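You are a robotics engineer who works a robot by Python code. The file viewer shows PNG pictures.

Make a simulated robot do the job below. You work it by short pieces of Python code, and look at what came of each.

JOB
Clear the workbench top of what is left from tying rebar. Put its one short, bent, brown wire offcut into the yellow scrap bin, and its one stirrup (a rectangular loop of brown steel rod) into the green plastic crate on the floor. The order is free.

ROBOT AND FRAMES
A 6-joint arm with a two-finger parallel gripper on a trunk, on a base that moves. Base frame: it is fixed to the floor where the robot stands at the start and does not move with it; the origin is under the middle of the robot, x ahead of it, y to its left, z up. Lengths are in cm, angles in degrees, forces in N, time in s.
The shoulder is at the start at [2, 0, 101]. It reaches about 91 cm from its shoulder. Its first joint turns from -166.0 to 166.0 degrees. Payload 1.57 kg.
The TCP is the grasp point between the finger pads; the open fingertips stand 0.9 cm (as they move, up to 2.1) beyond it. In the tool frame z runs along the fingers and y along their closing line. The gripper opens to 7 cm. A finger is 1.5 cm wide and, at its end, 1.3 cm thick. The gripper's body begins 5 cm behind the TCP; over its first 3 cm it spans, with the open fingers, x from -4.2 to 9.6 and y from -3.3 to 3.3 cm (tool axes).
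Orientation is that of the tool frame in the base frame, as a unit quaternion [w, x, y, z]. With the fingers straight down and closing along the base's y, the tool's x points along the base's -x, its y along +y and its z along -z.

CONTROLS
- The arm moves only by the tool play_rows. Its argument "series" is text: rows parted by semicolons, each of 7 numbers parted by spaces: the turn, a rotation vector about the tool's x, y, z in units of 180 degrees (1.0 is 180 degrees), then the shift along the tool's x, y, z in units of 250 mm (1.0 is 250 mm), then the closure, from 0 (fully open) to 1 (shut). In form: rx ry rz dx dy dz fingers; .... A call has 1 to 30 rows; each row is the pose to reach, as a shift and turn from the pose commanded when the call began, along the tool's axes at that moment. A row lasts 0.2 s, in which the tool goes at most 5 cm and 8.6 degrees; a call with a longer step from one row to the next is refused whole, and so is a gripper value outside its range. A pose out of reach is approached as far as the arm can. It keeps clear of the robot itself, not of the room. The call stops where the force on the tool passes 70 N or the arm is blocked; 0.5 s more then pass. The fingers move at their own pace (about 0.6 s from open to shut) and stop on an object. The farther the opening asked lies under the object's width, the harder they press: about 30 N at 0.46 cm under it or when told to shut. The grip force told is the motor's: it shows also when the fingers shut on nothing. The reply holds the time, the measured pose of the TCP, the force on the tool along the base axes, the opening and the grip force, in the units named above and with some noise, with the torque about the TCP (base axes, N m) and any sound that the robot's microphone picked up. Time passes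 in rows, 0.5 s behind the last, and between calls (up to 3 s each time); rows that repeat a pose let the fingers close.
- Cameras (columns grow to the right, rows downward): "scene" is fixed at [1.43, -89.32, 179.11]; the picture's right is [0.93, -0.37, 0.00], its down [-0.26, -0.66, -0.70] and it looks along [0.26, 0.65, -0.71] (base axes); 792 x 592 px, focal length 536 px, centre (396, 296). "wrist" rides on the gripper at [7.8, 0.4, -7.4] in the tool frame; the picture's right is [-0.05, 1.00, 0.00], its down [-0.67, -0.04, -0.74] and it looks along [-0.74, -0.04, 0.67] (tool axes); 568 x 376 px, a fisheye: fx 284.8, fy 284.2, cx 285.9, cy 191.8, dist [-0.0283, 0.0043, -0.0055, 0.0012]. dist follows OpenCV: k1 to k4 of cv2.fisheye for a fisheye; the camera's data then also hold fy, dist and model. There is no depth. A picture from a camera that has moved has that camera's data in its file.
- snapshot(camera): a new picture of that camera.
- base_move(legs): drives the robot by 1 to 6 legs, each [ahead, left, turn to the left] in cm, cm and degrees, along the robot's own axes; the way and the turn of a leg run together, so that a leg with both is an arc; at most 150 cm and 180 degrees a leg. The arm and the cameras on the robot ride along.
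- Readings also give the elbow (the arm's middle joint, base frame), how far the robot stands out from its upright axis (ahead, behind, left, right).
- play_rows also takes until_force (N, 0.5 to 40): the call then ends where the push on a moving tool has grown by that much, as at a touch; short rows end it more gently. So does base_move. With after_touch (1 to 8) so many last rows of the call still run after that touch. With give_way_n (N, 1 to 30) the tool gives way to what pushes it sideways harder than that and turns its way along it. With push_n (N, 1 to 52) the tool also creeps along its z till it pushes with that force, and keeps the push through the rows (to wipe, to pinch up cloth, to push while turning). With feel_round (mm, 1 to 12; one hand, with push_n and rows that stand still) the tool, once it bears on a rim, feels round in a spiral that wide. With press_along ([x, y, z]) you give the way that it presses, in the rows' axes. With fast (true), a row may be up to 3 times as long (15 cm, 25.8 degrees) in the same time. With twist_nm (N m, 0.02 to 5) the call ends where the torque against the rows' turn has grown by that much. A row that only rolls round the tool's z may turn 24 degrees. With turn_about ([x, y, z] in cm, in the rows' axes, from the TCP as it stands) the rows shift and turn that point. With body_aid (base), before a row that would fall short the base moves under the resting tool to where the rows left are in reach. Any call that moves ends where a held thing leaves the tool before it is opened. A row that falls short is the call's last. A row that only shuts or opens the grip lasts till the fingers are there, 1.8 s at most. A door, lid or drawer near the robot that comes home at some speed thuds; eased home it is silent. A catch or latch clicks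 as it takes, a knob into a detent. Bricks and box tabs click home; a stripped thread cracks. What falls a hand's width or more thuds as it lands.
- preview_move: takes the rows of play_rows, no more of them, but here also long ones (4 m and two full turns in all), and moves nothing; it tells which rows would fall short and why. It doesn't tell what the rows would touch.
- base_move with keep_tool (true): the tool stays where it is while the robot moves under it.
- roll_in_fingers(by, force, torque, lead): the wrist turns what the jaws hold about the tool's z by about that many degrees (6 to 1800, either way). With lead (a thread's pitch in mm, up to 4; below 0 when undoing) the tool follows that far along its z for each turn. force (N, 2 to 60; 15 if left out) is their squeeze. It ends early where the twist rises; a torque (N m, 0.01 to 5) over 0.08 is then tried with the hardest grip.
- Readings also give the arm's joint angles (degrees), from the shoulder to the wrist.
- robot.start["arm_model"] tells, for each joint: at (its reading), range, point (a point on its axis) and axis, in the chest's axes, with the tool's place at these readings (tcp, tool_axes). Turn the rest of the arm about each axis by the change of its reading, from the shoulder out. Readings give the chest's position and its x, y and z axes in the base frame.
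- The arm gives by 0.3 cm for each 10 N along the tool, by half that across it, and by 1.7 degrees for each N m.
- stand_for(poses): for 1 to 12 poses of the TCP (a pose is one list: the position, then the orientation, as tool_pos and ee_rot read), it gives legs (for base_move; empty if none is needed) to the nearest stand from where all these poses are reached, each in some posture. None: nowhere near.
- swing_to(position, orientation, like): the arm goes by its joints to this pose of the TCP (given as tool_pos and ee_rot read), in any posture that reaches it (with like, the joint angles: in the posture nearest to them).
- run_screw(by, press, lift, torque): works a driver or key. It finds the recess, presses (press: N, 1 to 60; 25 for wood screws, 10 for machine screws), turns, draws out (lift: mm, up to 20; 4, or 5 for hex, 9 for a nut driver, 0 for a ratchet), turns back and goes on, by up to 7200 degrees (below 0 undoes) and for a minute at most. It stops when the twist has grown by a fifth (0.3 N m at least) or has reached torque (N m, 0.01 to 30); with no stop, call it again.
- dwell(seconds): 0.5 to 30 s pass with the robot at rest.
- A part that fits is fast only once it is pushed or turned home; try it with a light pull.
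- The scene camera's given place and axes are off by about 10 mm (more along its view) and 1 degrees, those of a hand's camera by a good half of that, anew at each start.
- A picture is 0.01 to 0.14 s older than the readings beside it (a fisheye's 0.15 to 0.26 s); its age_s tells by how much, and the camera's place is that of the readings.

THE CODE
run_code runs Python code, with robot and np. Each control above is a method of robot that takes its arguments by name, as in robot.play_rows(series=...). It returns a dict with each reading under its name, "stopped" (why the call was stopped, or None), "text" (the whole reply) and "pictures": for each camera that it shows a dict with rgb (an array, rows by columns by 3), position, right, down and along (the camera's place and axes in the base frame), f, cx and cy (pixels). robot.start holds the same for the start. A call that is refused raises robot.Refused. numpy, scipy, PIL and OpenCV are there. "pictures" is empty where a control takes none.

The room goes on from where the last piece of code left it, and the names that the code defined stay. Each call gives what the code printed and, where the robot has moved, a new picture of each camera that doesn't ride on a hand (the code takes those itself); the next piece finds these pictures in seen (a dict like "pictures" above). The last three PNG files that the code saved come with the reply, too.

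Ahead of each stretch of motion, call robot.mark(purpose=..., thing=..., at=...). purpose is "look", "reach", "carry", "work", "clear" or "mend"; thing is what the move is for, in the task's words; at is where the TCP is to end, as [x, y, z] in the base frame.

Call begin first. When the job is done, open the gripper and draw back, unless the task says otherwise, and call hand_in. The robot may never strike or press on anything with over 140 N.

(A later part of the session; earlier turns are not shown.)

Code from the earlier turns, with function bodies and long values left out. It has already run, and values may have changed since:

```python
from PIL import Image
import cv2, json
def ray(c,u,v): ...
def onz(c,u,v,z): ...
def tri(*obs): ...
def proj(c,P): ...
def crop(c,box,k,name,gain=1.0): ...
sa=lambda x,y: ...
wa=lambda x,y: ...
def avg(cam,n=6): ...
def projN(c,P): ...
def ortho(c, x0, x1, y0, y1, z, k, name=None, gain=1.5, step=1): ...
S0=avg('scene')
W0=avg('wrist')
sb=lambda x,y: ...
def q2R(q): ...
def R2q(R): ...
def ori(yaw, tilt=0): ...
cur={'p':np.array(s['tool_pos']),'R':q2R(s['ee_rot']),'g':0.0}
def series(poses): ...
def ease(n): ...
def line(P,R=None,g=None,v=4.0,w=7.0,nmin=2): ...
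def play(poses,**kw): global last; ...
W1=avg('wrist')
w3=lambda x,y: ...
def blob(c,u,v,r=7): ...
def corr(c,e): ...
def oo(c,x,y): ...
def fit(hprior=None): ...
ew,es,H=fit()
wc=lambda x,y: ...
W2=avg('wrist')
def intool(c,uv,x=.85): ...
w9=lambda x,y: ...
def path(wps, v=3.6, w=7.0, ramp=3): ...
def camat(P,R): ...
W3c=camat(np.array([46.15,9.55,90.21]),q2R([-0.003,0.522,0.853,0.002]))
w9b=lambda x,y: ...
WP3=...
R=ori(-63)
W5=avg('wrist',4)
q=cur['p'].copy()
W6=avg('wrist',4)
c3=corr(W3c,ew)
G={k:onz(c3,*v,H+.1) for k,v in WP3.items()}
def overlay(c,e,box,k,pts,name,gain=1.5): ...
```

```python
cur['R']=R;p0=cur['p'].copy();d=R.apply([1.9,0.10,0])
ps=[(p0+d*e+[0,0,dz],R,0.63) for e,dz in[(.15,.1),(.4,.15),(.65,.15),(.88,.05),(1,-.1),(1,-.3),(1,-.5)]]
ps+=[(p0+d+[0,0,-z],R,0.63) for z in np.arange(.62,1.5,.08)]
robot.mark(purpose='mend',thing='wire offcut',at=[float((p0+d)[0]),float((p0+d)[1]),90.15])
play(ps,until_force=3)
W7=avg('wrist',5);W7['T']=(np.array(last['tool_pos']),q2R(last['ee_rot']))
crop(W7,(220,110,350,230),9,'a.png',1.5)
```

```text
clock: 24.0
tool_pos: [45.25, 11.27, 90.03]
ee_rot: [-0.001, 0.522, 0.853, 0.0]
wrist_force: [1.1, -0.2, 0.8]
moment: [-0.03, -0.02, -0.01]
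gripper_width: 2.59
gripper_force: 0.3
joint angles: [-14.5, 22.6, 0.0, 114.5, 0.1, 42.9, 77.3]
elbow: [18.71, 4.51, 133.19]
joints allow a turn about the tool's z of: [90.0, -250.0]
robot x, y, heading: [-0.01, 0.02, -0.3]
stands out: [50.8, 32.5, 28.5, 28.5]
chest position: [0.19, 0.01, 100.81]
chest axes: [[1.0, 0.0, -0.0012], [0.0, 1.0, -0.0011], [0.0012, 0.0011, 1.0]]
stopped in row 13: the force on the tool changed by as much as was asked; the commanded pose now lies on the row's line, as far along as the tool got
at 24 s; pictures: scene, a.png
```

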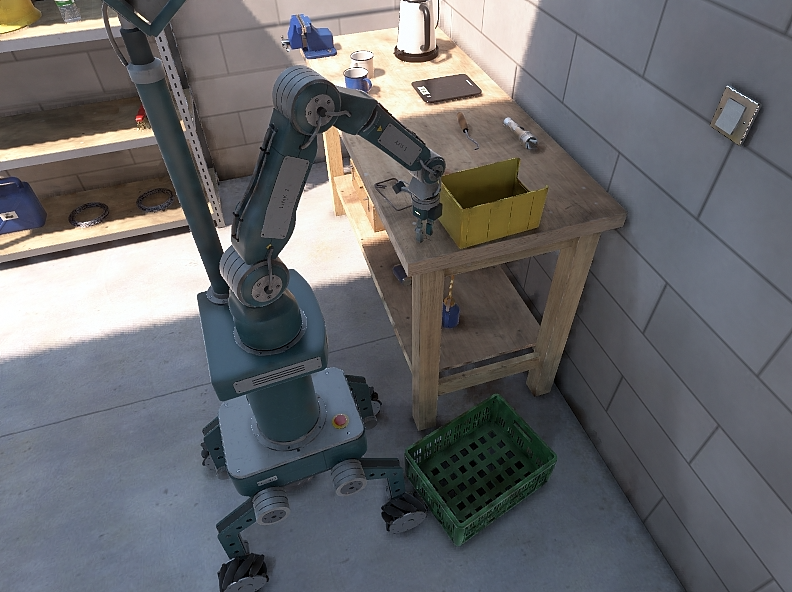

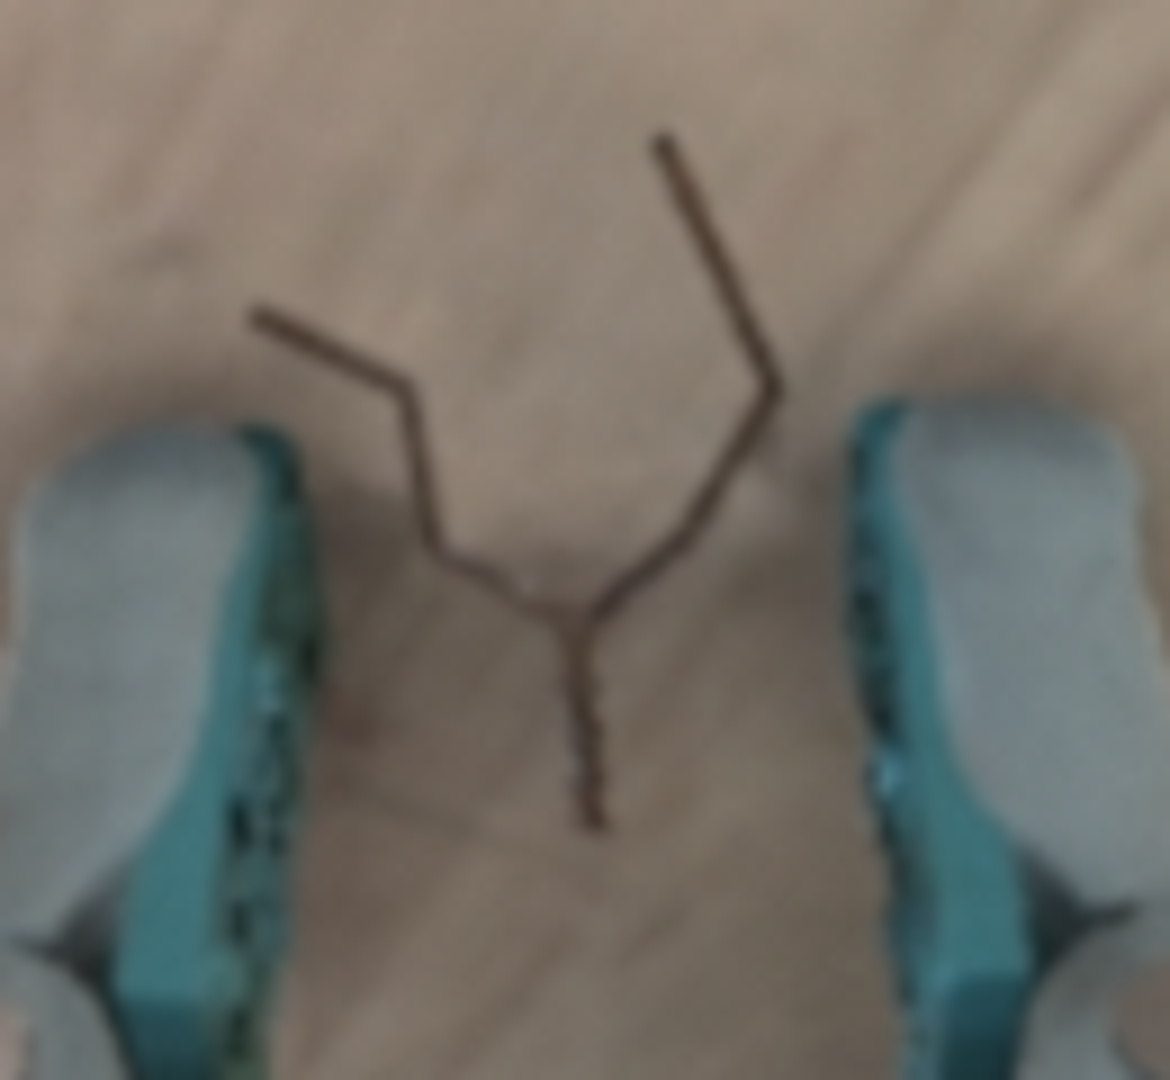

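```python
cur['R']=R;p0=cur['p'].copy();d=R.apply([.13,.07,0]);q=p0+d+[0,0,-.15]
play([(p0+d,R,0.63),(q,R,0.63),(q,R,0.76),(q,R,0.76),(q,R,0.76)])
W8=avg('wrist',5)
crop(W8,(220,110,350,230),9,'a.png',1.5)
```

```text
clock: 25.5
tool_pos: [45.36, 11.51, 90.0]
ee_rot: [0.0, 0.522, 0.853, 0.0]
wrist_force: [0.7, 0.1, 5.3]
mean force: [0.78, 0.4, 4.81]
moment: [0.0, -0.05, -0.02]
gripper_width: 1.73
gripper_force: 1.0
joint angles: [-14.7, 22.7, 0.0, 114.3, 0.1, 42.9, 77.5]
elbow: [18.93, 4.25, 133.05]
joints allow a turn about the tool's z of: [90.0, -250.0]
robot x, y, heading: [-0.01, 0.02, -0.3]
stands out: [50.8, 32.5, 28.5, 28.5]
chest position: [0.18, 0.02, 100.81]
chest axes: [[1.0, 0.0, -0.0011], [0.0, 1.0, -0.0012], [0.0011, 0.0012, 1.0]]
at 26 s; pictures: scene, a.png
```

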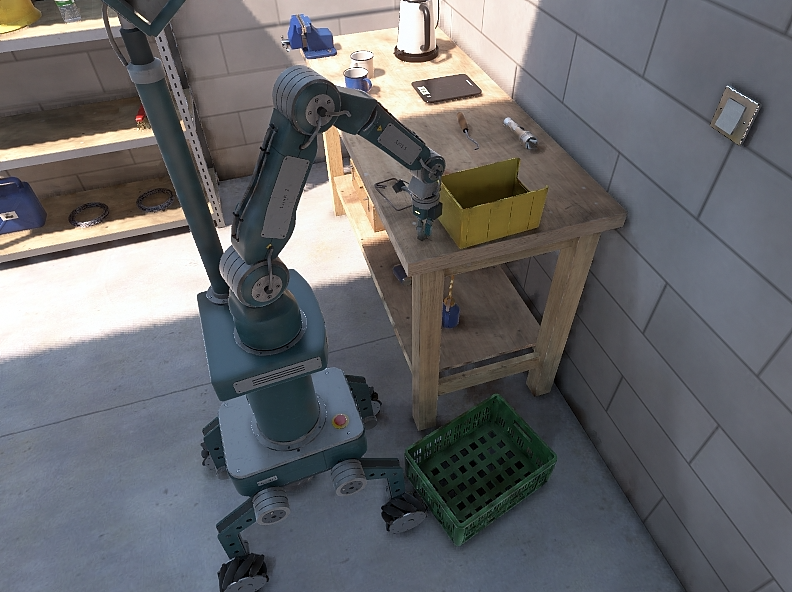

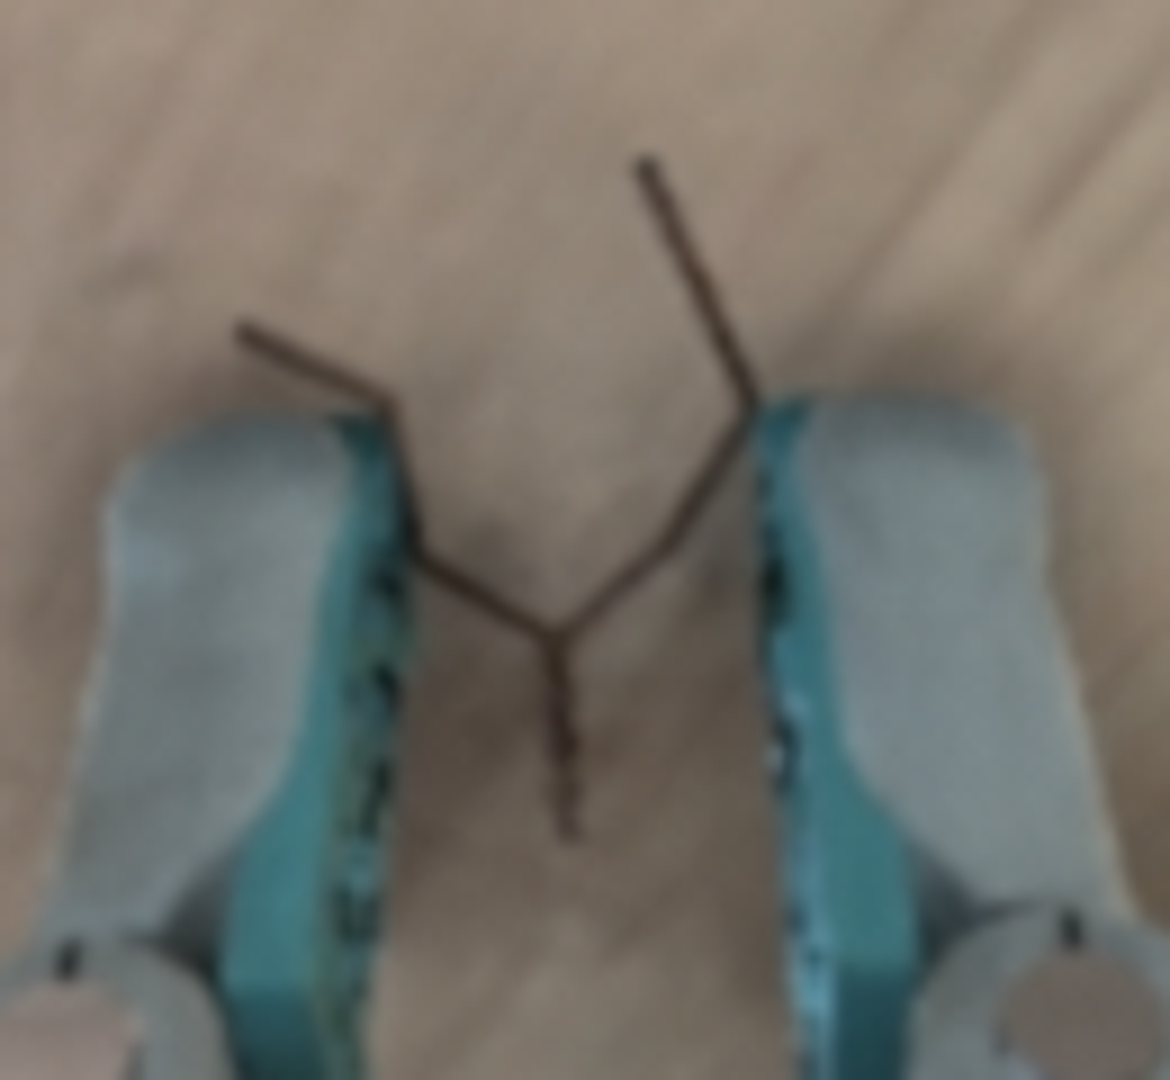

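```python
q=cur['p'].copy()
robot.mark(purpose='carry',thing='wire offcut',at=[64.5,10.6,92.3])
play([(q+[0,0,d],R,0.76) for d in(.15,.35,.6,1.0,1.5,2.1,2.6,2.9)])
W9=avg('wrist',4)
crop(W9,(220,110,350,230),9,'a.png',1.5)
```

```text
clock: 27.5
tool_pos: [45.27, 11.47, 92.8]
ee_rot: [-0.002, 0.522, 0.853, -0.001]
wrist_force: [-0.2, -0.1, 0.6]
moment: [-0.01, 0.0, 0.0]
gripper_width: 1.69
gripper_force: 0.0
joint angles: [-14.7, 19.9, 0.0, 113.1, 0.1, 47.1, 77.6]
elbow: [17.48, 3.84, 133.5]
joints allow a turn about the tool's z of: [90.0, -250.0]
robot x, y, heading: [-0.01, 0.02, -0.3]
stands out: [50.8, 32.5, 28.5, 28.5]
chest position: [0.19, 0.01, 100.81]
chest axes: [[1.0, 0.0, -0.0012], [0.0, 1.0, -0.0011], [0.0012, 0.0011, 1.0]]
at 28 s; pictures: scene, a.png
```

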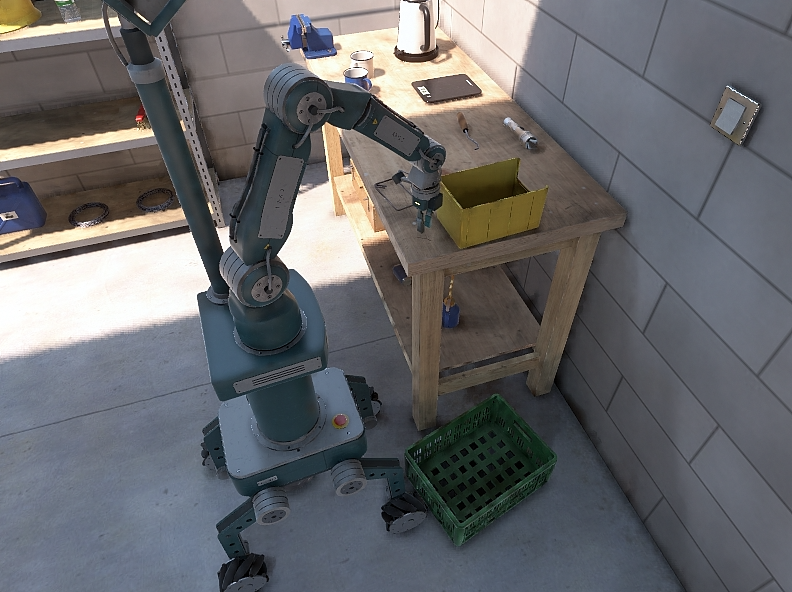

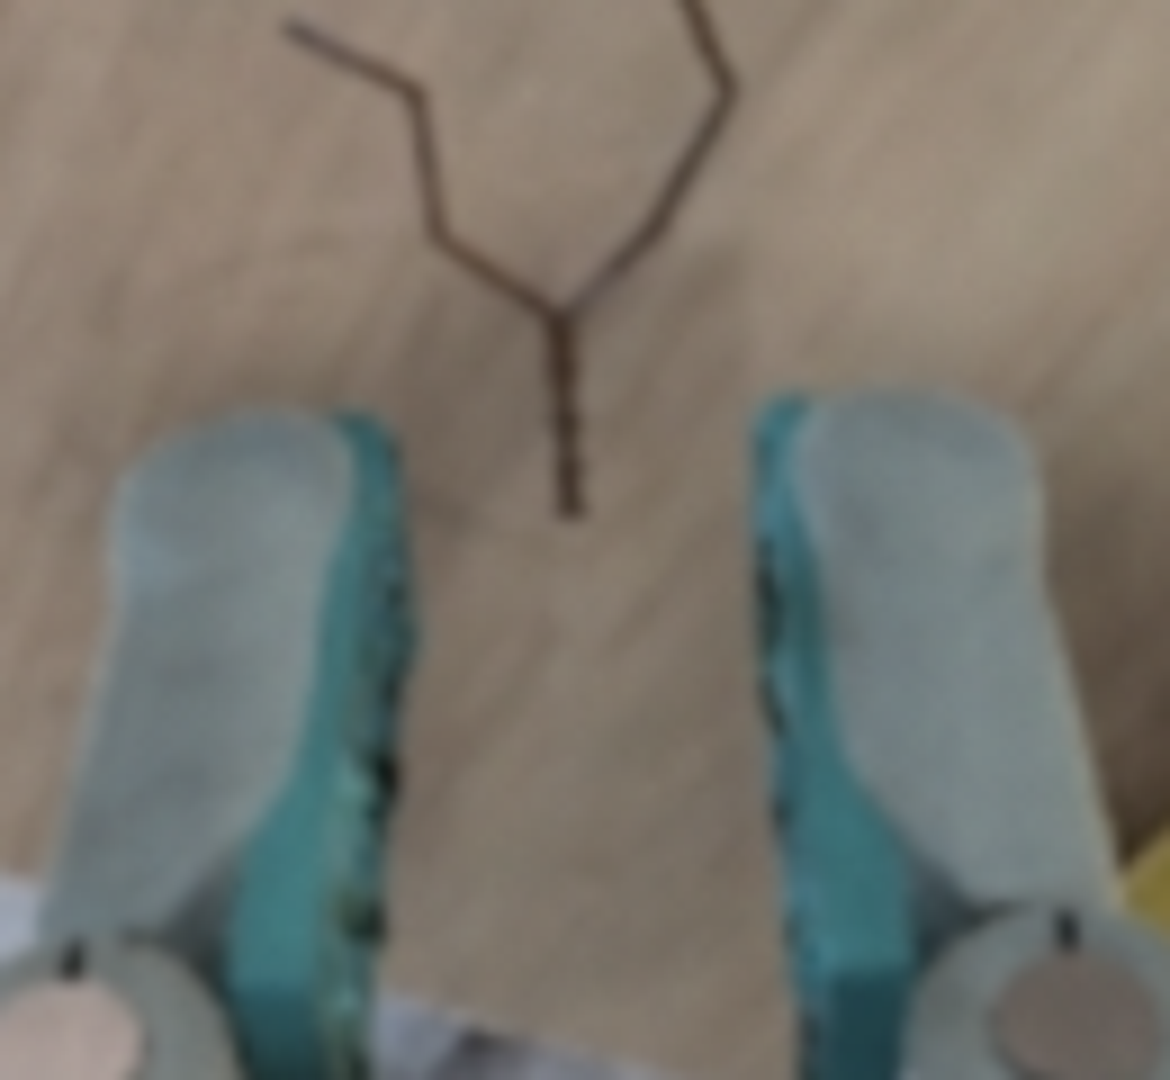

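```python
W9['T']=(np.array(last['tool_pos']),q2R(last['ee_rot']))
w9c=lambda x,y:(220+x/9-.5,110+y/9-.5)
def tl(c,uv,z=88.05): return c['T'][1].inv().apply(onz(corr(c,ew),*uv,z)-c['T'][0])
a2,b2=tl(W9,w9c(415,93)),tl(W9,w9c(733,90));print(a2,b2,tl(W7,w9c(403,385)),tl(W7,w9c(775,385)))
p0=cur['p'].copy();d=R.apply([0.04,-0.04,0]);z0=p0[2]
ps=[(p0+d+[0,0,-z],R,0.63) for z in [.45,.95,1.45,1.9,2.2,2.45]+list(np.arange(2.57,3.5,.08))]
robot.mark(purpose='mend',thing='wire offcut',at=[float((p0+d)[0]),float((p0+d)[1]),90.0])
play(ps,until_force=3)
W10=avg('wrist',4);W10['T']=(np.array(last['tool_pos']),q2R(last['ee_rot']))
crop(W10,(220,110,350,230),9,'a.png',1.5)
```

```text
[ 0.59 -1.04  4.76] [0.53 0.7  4.75] [ 0.78 -0.84  1.98] [0.7  0.89 1.98]
clock: 30.3
tool_pos: [45.26, 11.37, 90.12]
ee_rot: [-0.002, 0.523, 0.852, -0.002]
wrist_force: [-1.8, 0.2, 2.2]
moment: [0.01, 0.0, 0.01]
gripper_width: 2.55
gripper_force: 0.0
joint angles: [-14.7, 22.7, 0.0, 114.4, 0.0, 43.1, 77.6]
elbow: [19.09, 4.35, 132.93]
joints allow a turn about the tool's z of: [90.0, -250.0]
robot x, y, heading: [-0.01, 0.02, -0.3]
stands out: [50.8, 32.5, 28.5, 28.5]
chest position: [0.18, 0.01, 100.81]
chest axes: [[1.0, 0.0, -0.0011], [0.0, 1.0, -0.0011], [0.0011, 0.0011, 1.0]]
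stopped in row 11: the force on the tool changed by as much as was asked; the commanded pose now lies on the row's line, as far along as the tool got
at 30 s; pictures: scene, a.png
```

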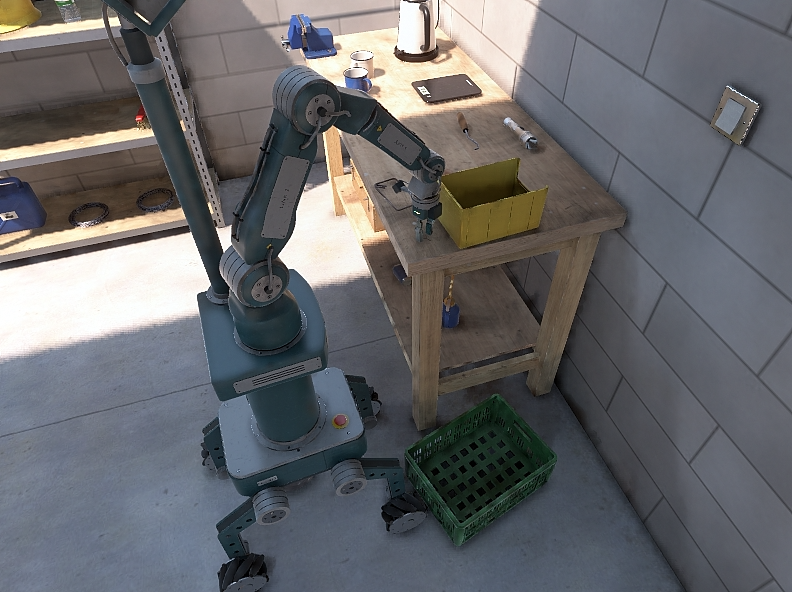

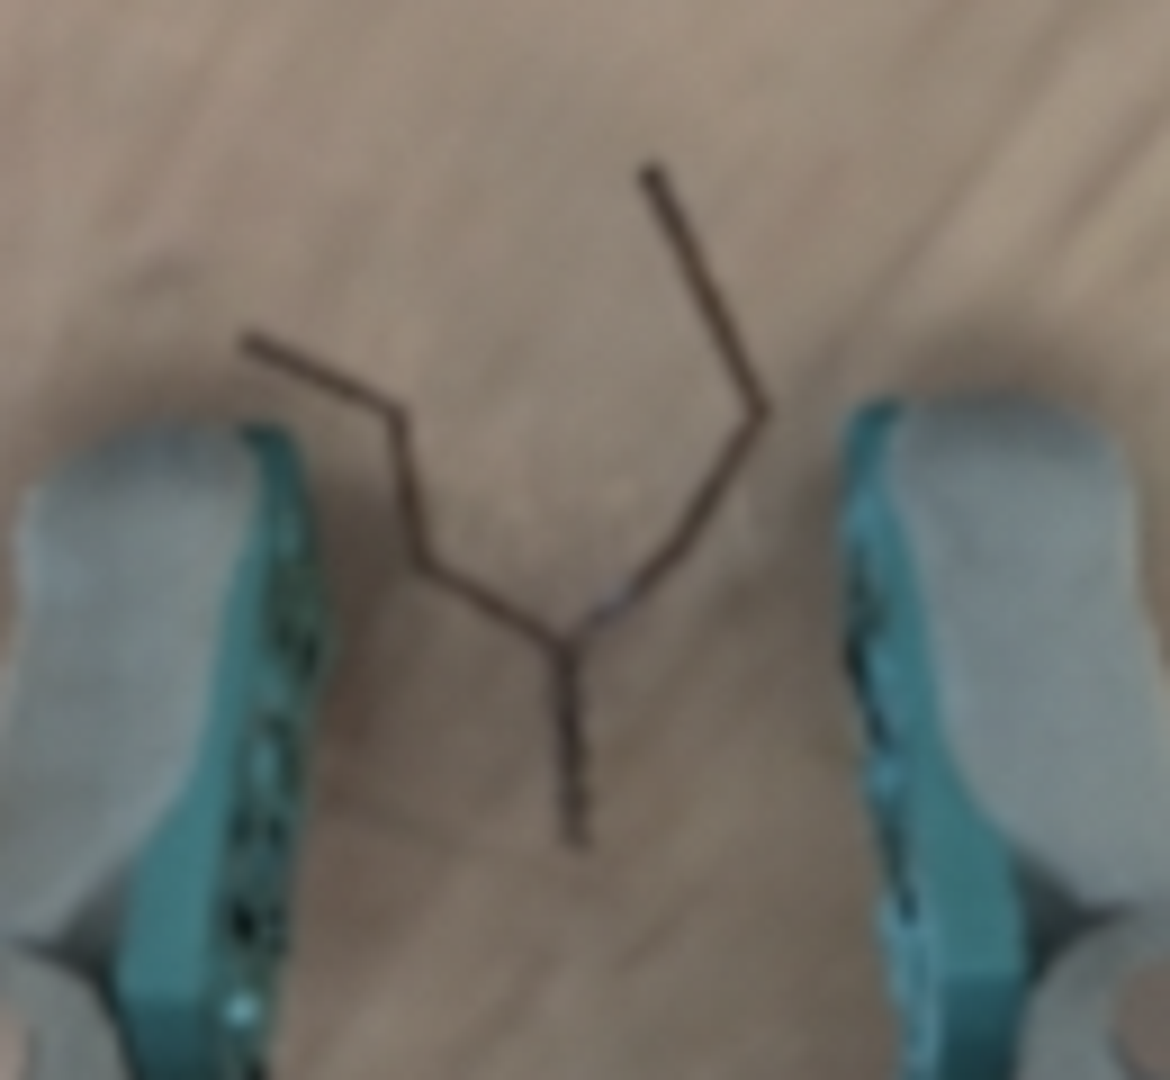

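```python
cur['R']=R;p0=cur['p'].copy();q=p0+R.apply([.06,.02,0])+[0,0,-.17]
play([(q,R,0.63),(q,R,0.786),(q,R,0.786),(q,R,0.786)])
W11=avg('wrist',5)
crop(W11,(220,110,350,230),9,'a.png',1.5)
```

```text
clock: 32.0
tool_pos: [45.28, 11.47, 90.27]
ee_rot: [-0.001, 0.523, 0.852, -0.001]
wrist_force: [0.6, -0.5, 0.4]
mean force: [-0.41, -0.2, 6.88]
moment: [0.03, -0.02, 0.03]
gripper_width: 1.51
gripper_force: 0.0
joint angles: [-14.7, 22.6, 0.0, 114.2, 0.0, 43.4, 77.7]
elbow: [19.0, 4.5, 133.11]
joints allow a turn about the tool's z of: [90.0, -250.0]
robot x, y, heading: [-0.01, 0.02, -0.3]
stands out: [50.9, 32.5, 28.5, 28.5]
chest position: [0.18, 0.01, 100.81]
chest axes: [[1.0, 0.0, -0.0011], [0.0, 1.0, -0.001], [0.0011, 0.001, 1.0]]
stopped in row 4: the held thing left the tool; the commanded pose is now the measured one
at 32 s; pictures: scene, a.png
```

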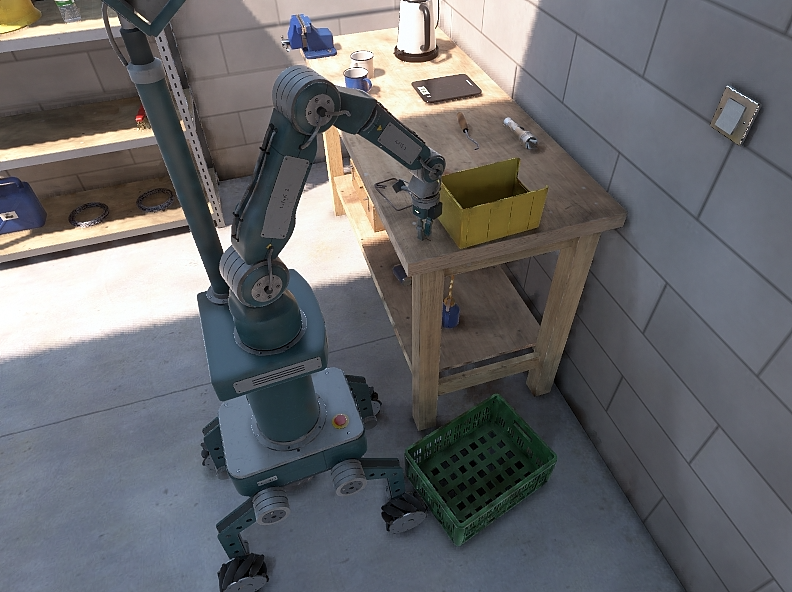

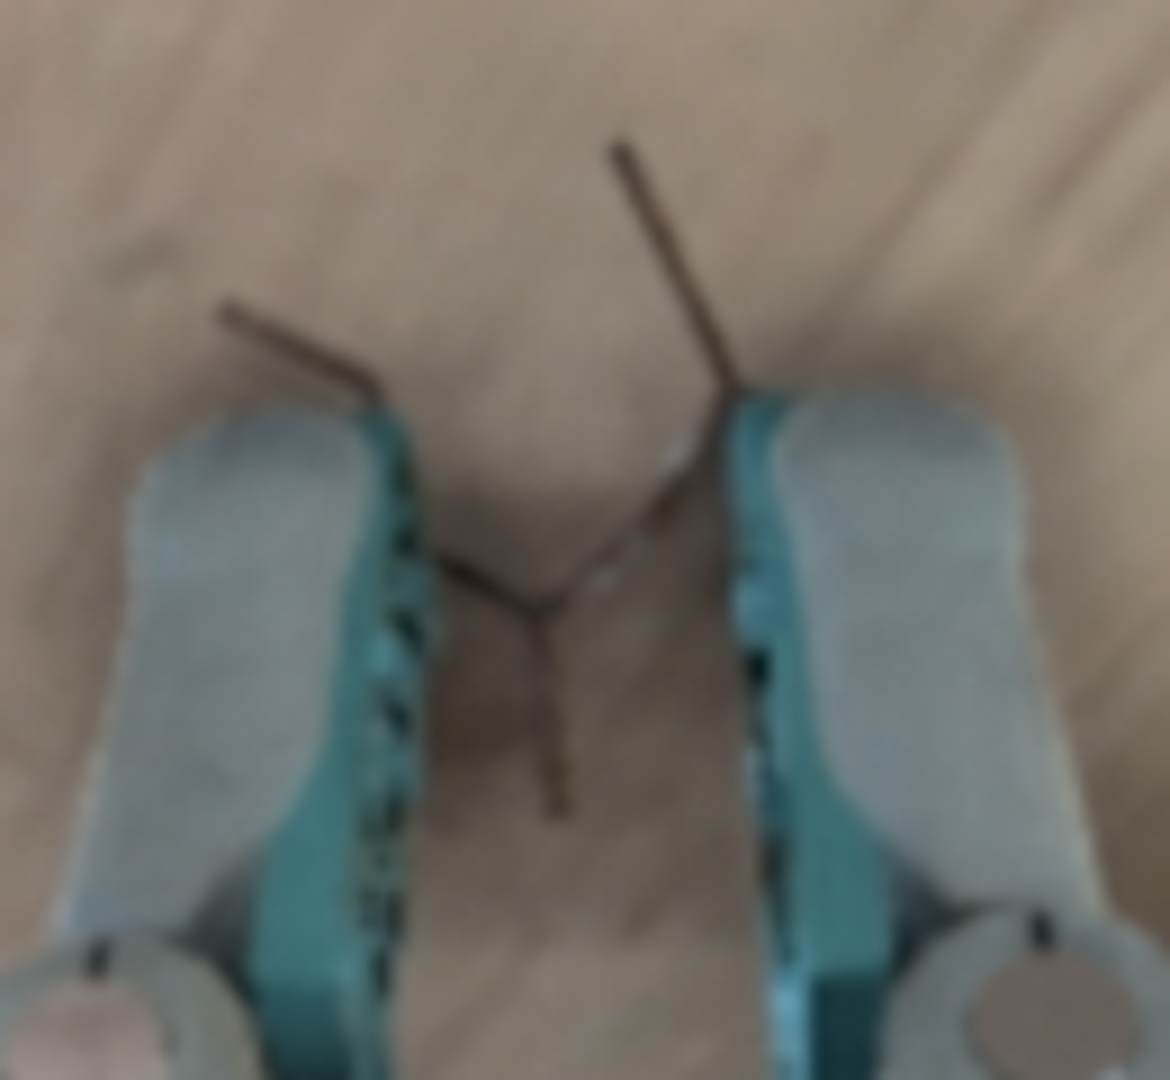

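```python
W11['T']=(np.array(last['tool_pos']),q2R(last['ee_rot']))
ew,es,H=fit((88.03,.07))
crop(W11,(0,0,568,376),3,'w.png',1.4)
Image.fromarray(np.hstack([ortho(corr(W2,ew),36,54,0,18,H,42),ortho(corr(W11,ew),36,54,0,18,H,42)])).save('a.png')
for k,uv in {'end':(555,815),'jun':(542,615),'a3':(224,310),'a2':(377,385),'b2':(735,388),'b3':(620,147)}.items():
    print(k,onz(corr(W11,ew),*w9c(*uv),H+.1),tl(W11,w9c(*uv),H+.1))
```

```text
ew [-0.72  0.02 -0.27  0.11 -0.83 -0.3 ] [0.19 0.22 0.3  0.07 0.07 0.14] 
es [-0.6  -1.34  0.54 -0.24 -0.58  3.86] [0.3  0.33 0.29 0.78 0.72 0.63] 
h 88.0094513618069 0.06589728691112944 cost 12.942545419679567
[-1.3   0.03 -0.49  0.28 -2.08 -0.51 -0.6  -1.34  0.54 -0.24 -0.58  1.93
 -0.29  0.05 -0.2   0.09 -0.02  0.19  0.44 -0.31  0.28  0.15 -0.15 -0.1
  0.17  0.22  0.68 -0.31 -0.2  -0.36  0.24  0.25 -0.04 -0.3   0.08  0.24
 -0.36 -0.39  0.84 -0.39 -1.55  0.14  0.03 -0.16 -0.01  0.16 -0.45  0.18
 -0.11  0.11 -0.16  0.24  0.74 -0.59  0.23 -1.04  0.45  1.14 -1.    0.89
 -0.61 -0.28  0.43  0.83 -0.17 -0.11  0.17 -0.32 -0.52]
{'spot': array([44.89, 17.44]), 'spot2': array([50.62, 27.95]), 'stc': array([55.57, 32.17]), 'stl': array([59.46, 36.25]), 'cor': array([37.68,  3.86]), 'bf': array([51.46, 17.57]), 'bn': array([51.51,  3.35])}
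end [46.22  9.12 88.11] [-2.53 -0.22  2.16]
jun [45.52 10.58 88.11] [-0.91 -0.19  2.16]
a3 [43.37 11.84 88.11] [ 1.2  -1.53  2.17]
a2 [44.19 11.7  88.11] [ 0.69 -0.87  2.16]
b2 [45.73 12.38 88.11] [0.6  0.82 2.16]
b3 [44.66 13.43 88.11] [2.02 0.34 2.16]
at 32 s; pictures: w.png, a.png
```

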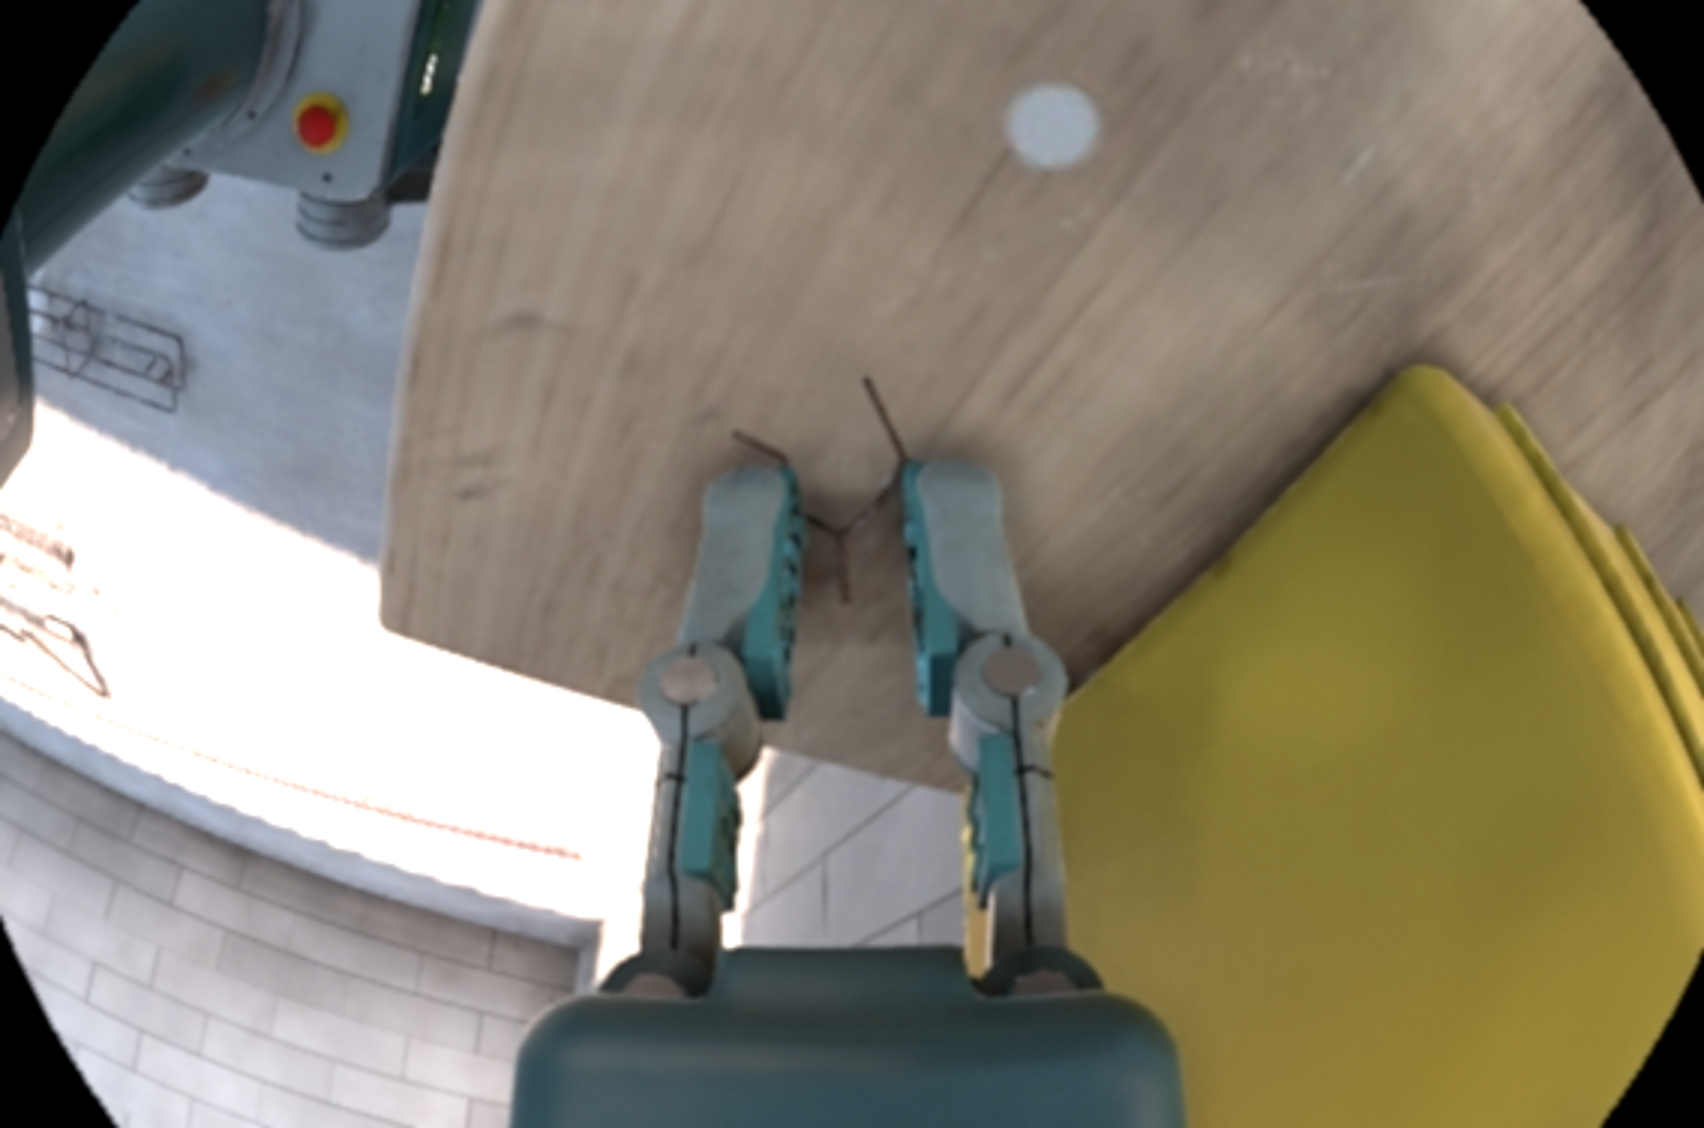

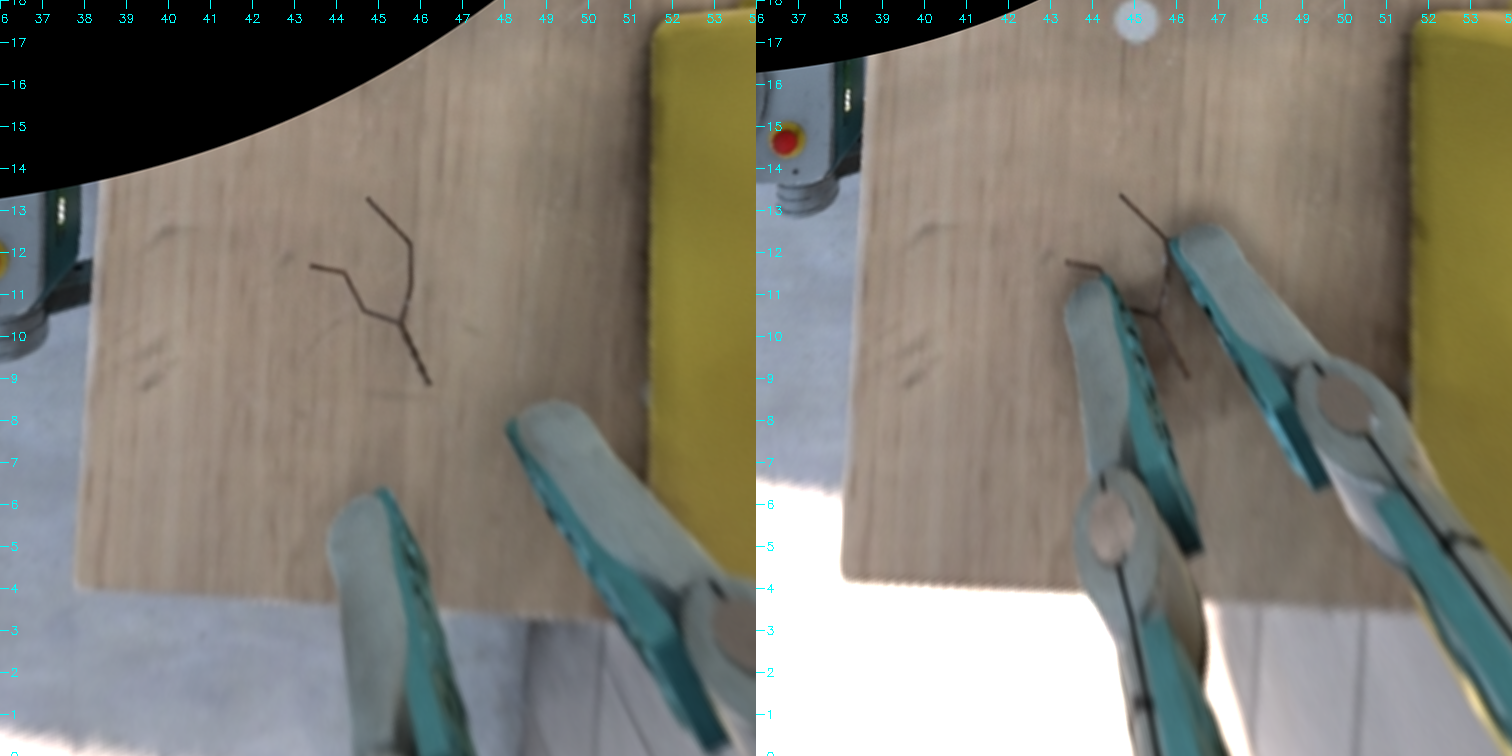

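```python
T=[45.0,7.6,90.22]
robot.mark(purpose='mend',thing='wire offcut',at=[44.85,4.95,90.2])
play(line(T,ori(-93.5),0.786,v=0.7,w=5),push_n=3)
W12=avg('wrist',4);W12['T']=(np.array(last['tool_pos']),q2R(last['ee_rot']))
crop(W12,(200,110,370,260),7,'a.png',1.5)
```

```text
clock: 34.5
tool_pos: [44.87, 7.48, 90.12]
ee_rot: [0.0, 0.727, 0.686, -0.001]
wrist_force: [0.1, 0.6, 2.9]
moment: [0.07, -0.01, 0.01]
gripper_width: 1.51
gripper_force: 0.0
joint angles: [-9.8, 21.3, 0.0, 116.6, 0.2, 42.1, 103.0]
elbow: [18.66, 2.93, 133.08]
joints allow a turn about the tool's z of: [70.0, -270.0]
robot x, y, heading: [-0.01, 0.02, -0.3]
stands out: [50.3, 32.5, 28.5, 28.5]
chest position: [0.18, 0.02, 100.81]
chest axes: [[1.0, 0.0, -0.0011], [0.0, 1.0, -0.0012], [0.0011, 0.0012, 1.0]]
at 34 s; pictures: scene, a.png
```

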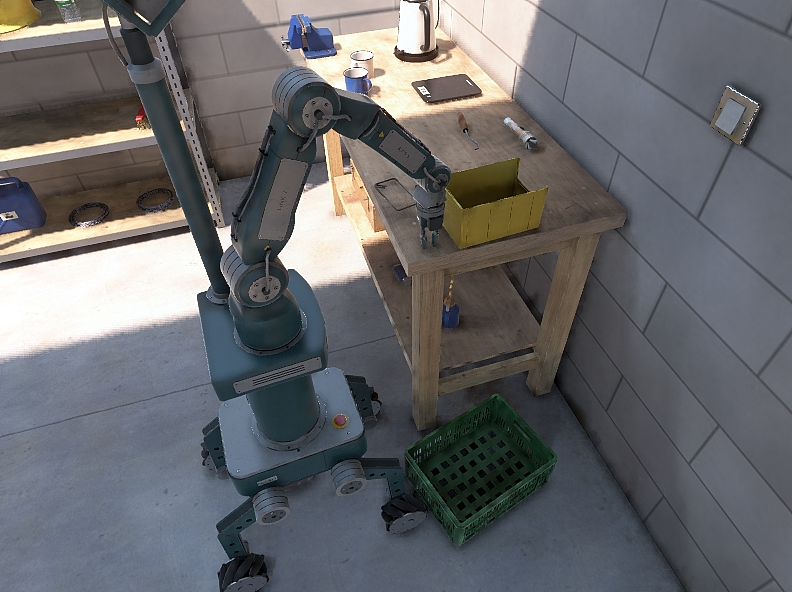

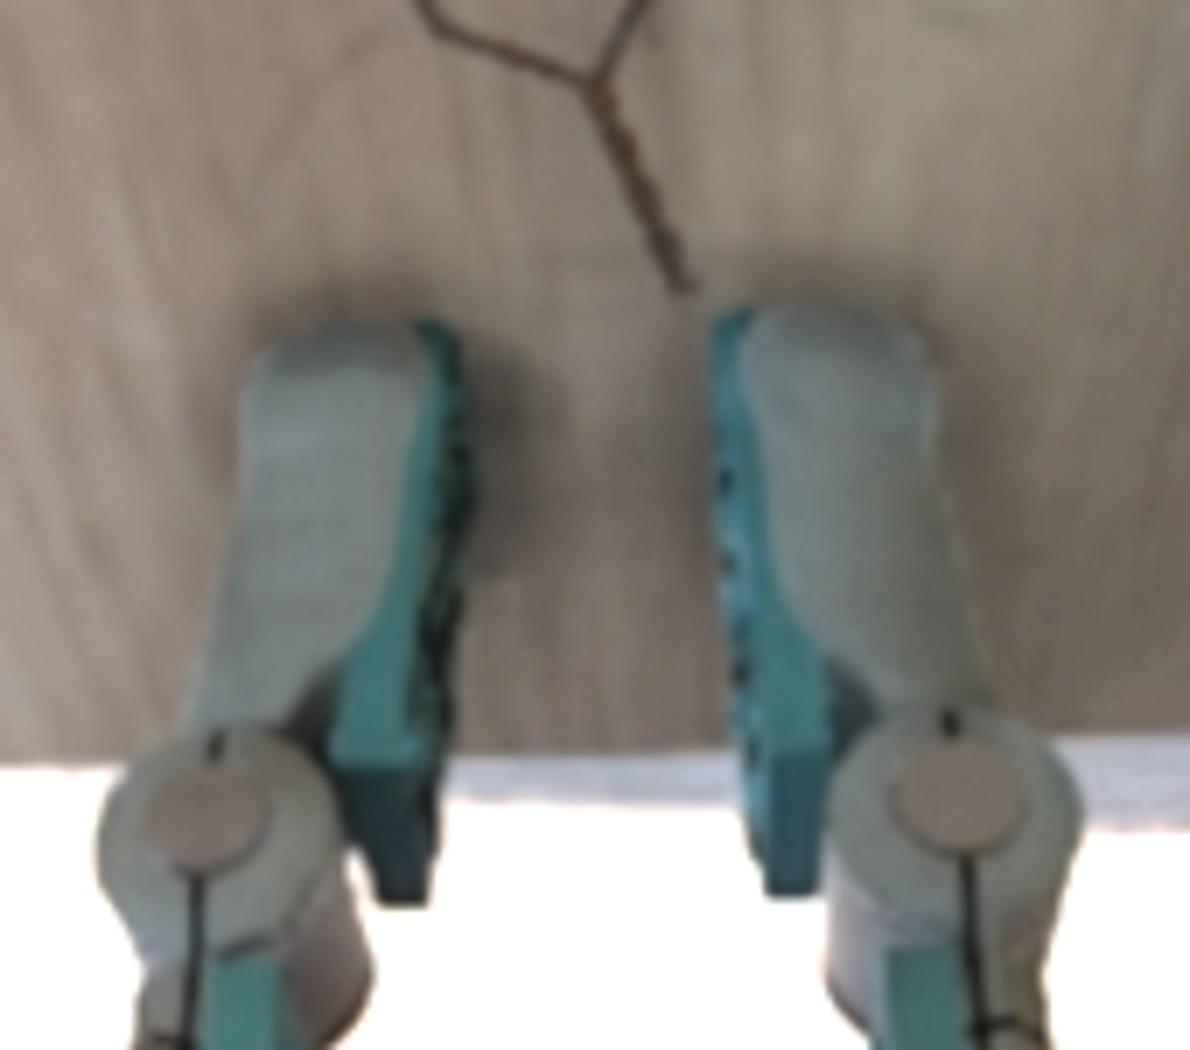

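```python
crop(W12,(200,20,370,190),7,'a.png',1.5)
Image.fromarray(ortho(corr(W12,ew),39,51,1,16,H+.08,70)).save('b.png')
```

```text
at 34 s; pictures: a.png, b.png
```

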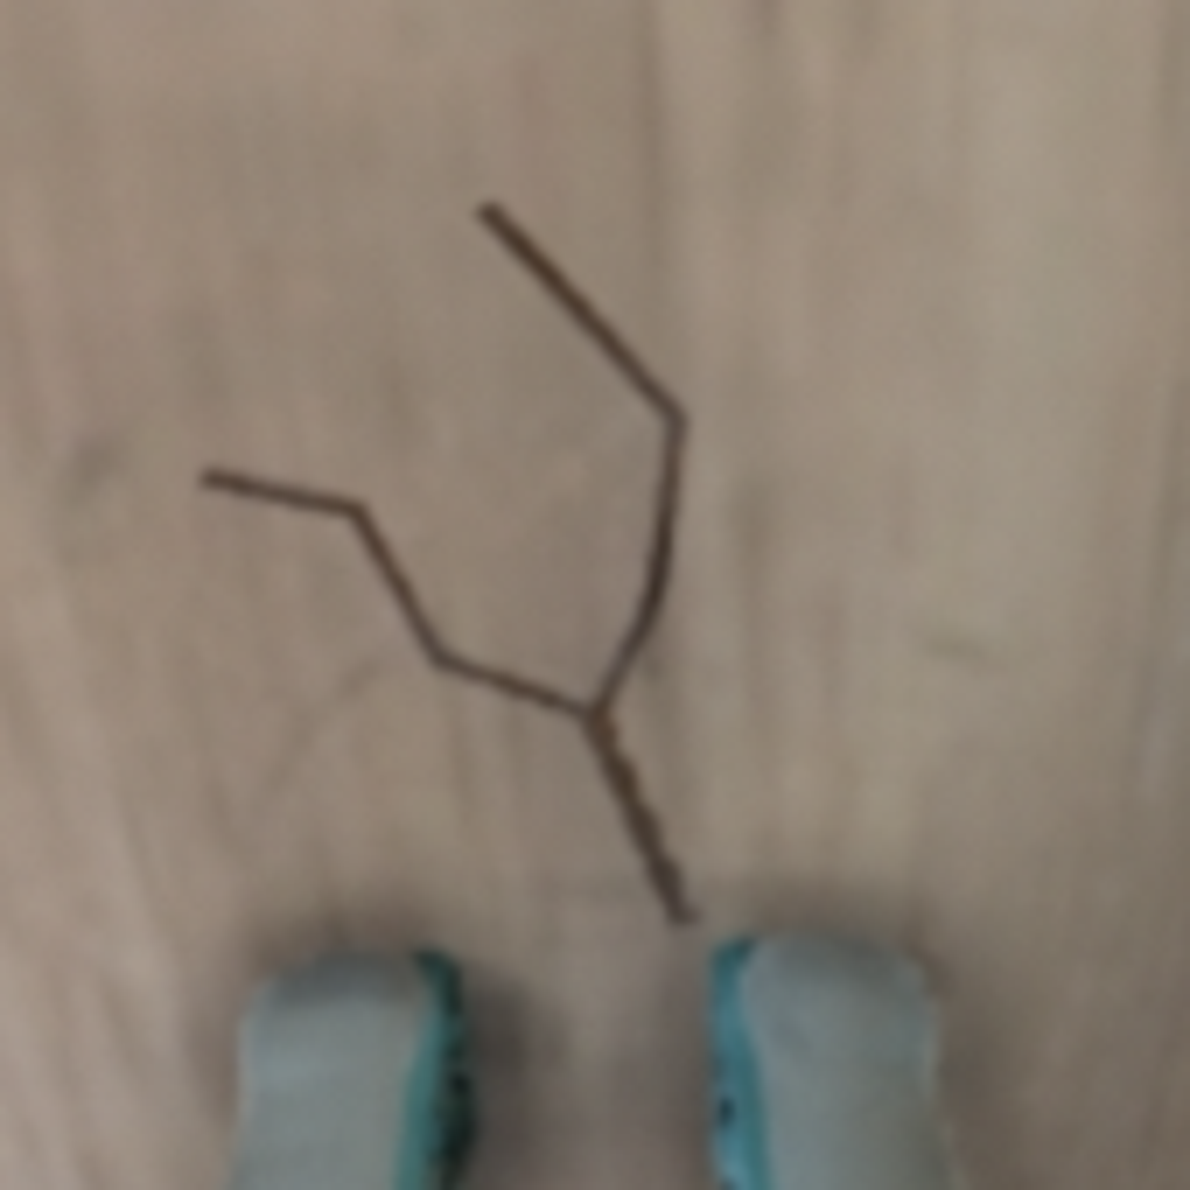

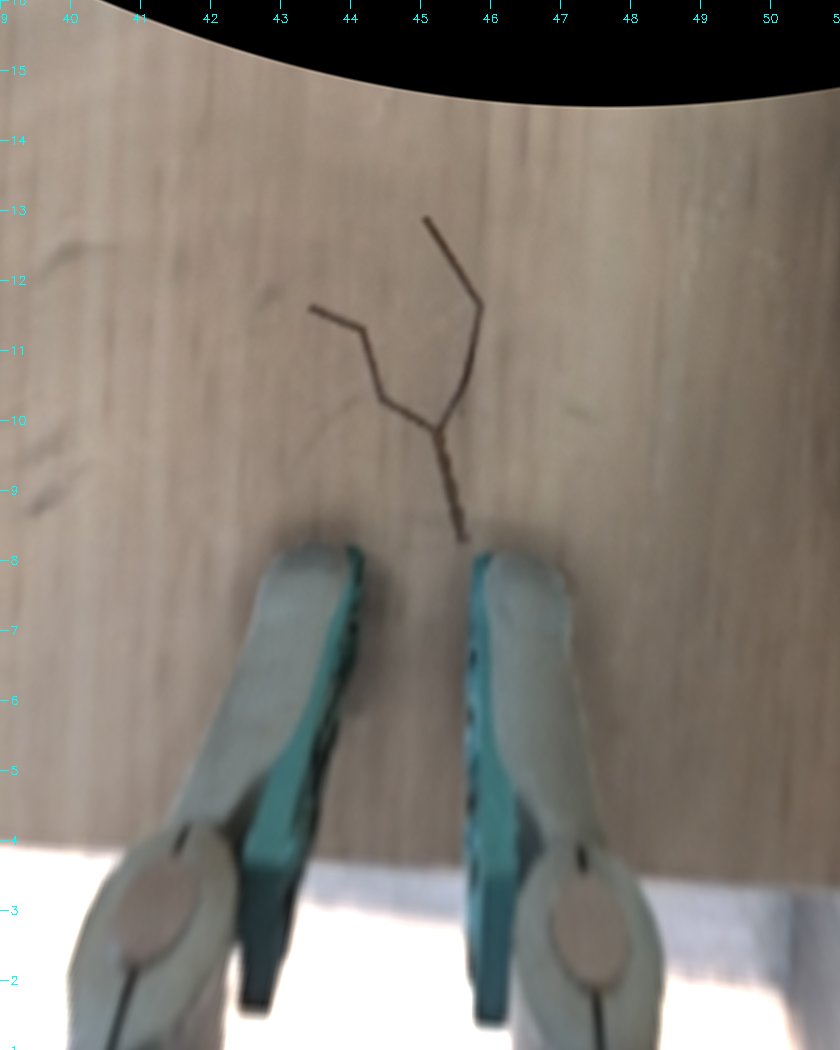

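```python
cur.update(p=np.array([44.92,7.52,90.05]))
R=ori(-79);T=np.array([43.55,11.25,90.45])
ps=path([([44.8,7.9,90.9],ori(-92),.786),([43.65,11.0,91.0],ori(-80),.786),(T,R,.786)],v=.6,w=4,ramp=1)
ps+=[(np.r_[T[:2],z],R,.786) for z in np.arange(90.3,89.4,-.08)]
print(len(ps))
robot.mark(purpose='mend',thing='wire offcut',at=[43.55,11.25,90.1])
play(ps,until_force=2.5)
W13=avg('wrist',4);W13['T']=(np.array(last['tool_pos']),q2R(last['ee_rot']))
crop(W13,(230,110,380,240),8,'a.png',1.5)
```

```text
21
clock: 38.0
tool_pos: [43.51, 11.24, 90.08]
ee_rot: [0.001, 0.636, 0.771, -0.001]
wrist_force: [0.4, 0.5, 1.1]
moment: [-0.02, 0.03, -0.02]
gripper_width: 1.51
gripper_force: 0.0
joint angles: [-15.2, 20.6, 0.0, 117.7, 0.0, 41.7, 94.3]
elbow: [17.74, 4.38, 133.76]
joints allow a turn about the tool's z of: [70.0, -260.0]
robot x, y, heading: [-0.01, 0.02, -0.3]
stands out: [49.1, 32.5, 28.5, 28.5]
chest position: [0.18, 0.01, 100.81]
chest axes: [[1.0, 0.0, -0.0011], [0.0, 1.0, -0.0011], [0.0011, 0.0011, 1.0]]
stopped in row 14: the force on the tool changed by as much as was asked; the commanded pose now lies on the row's line, as far along as the tool got
at 38 s; pictures: scene, a.png
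```

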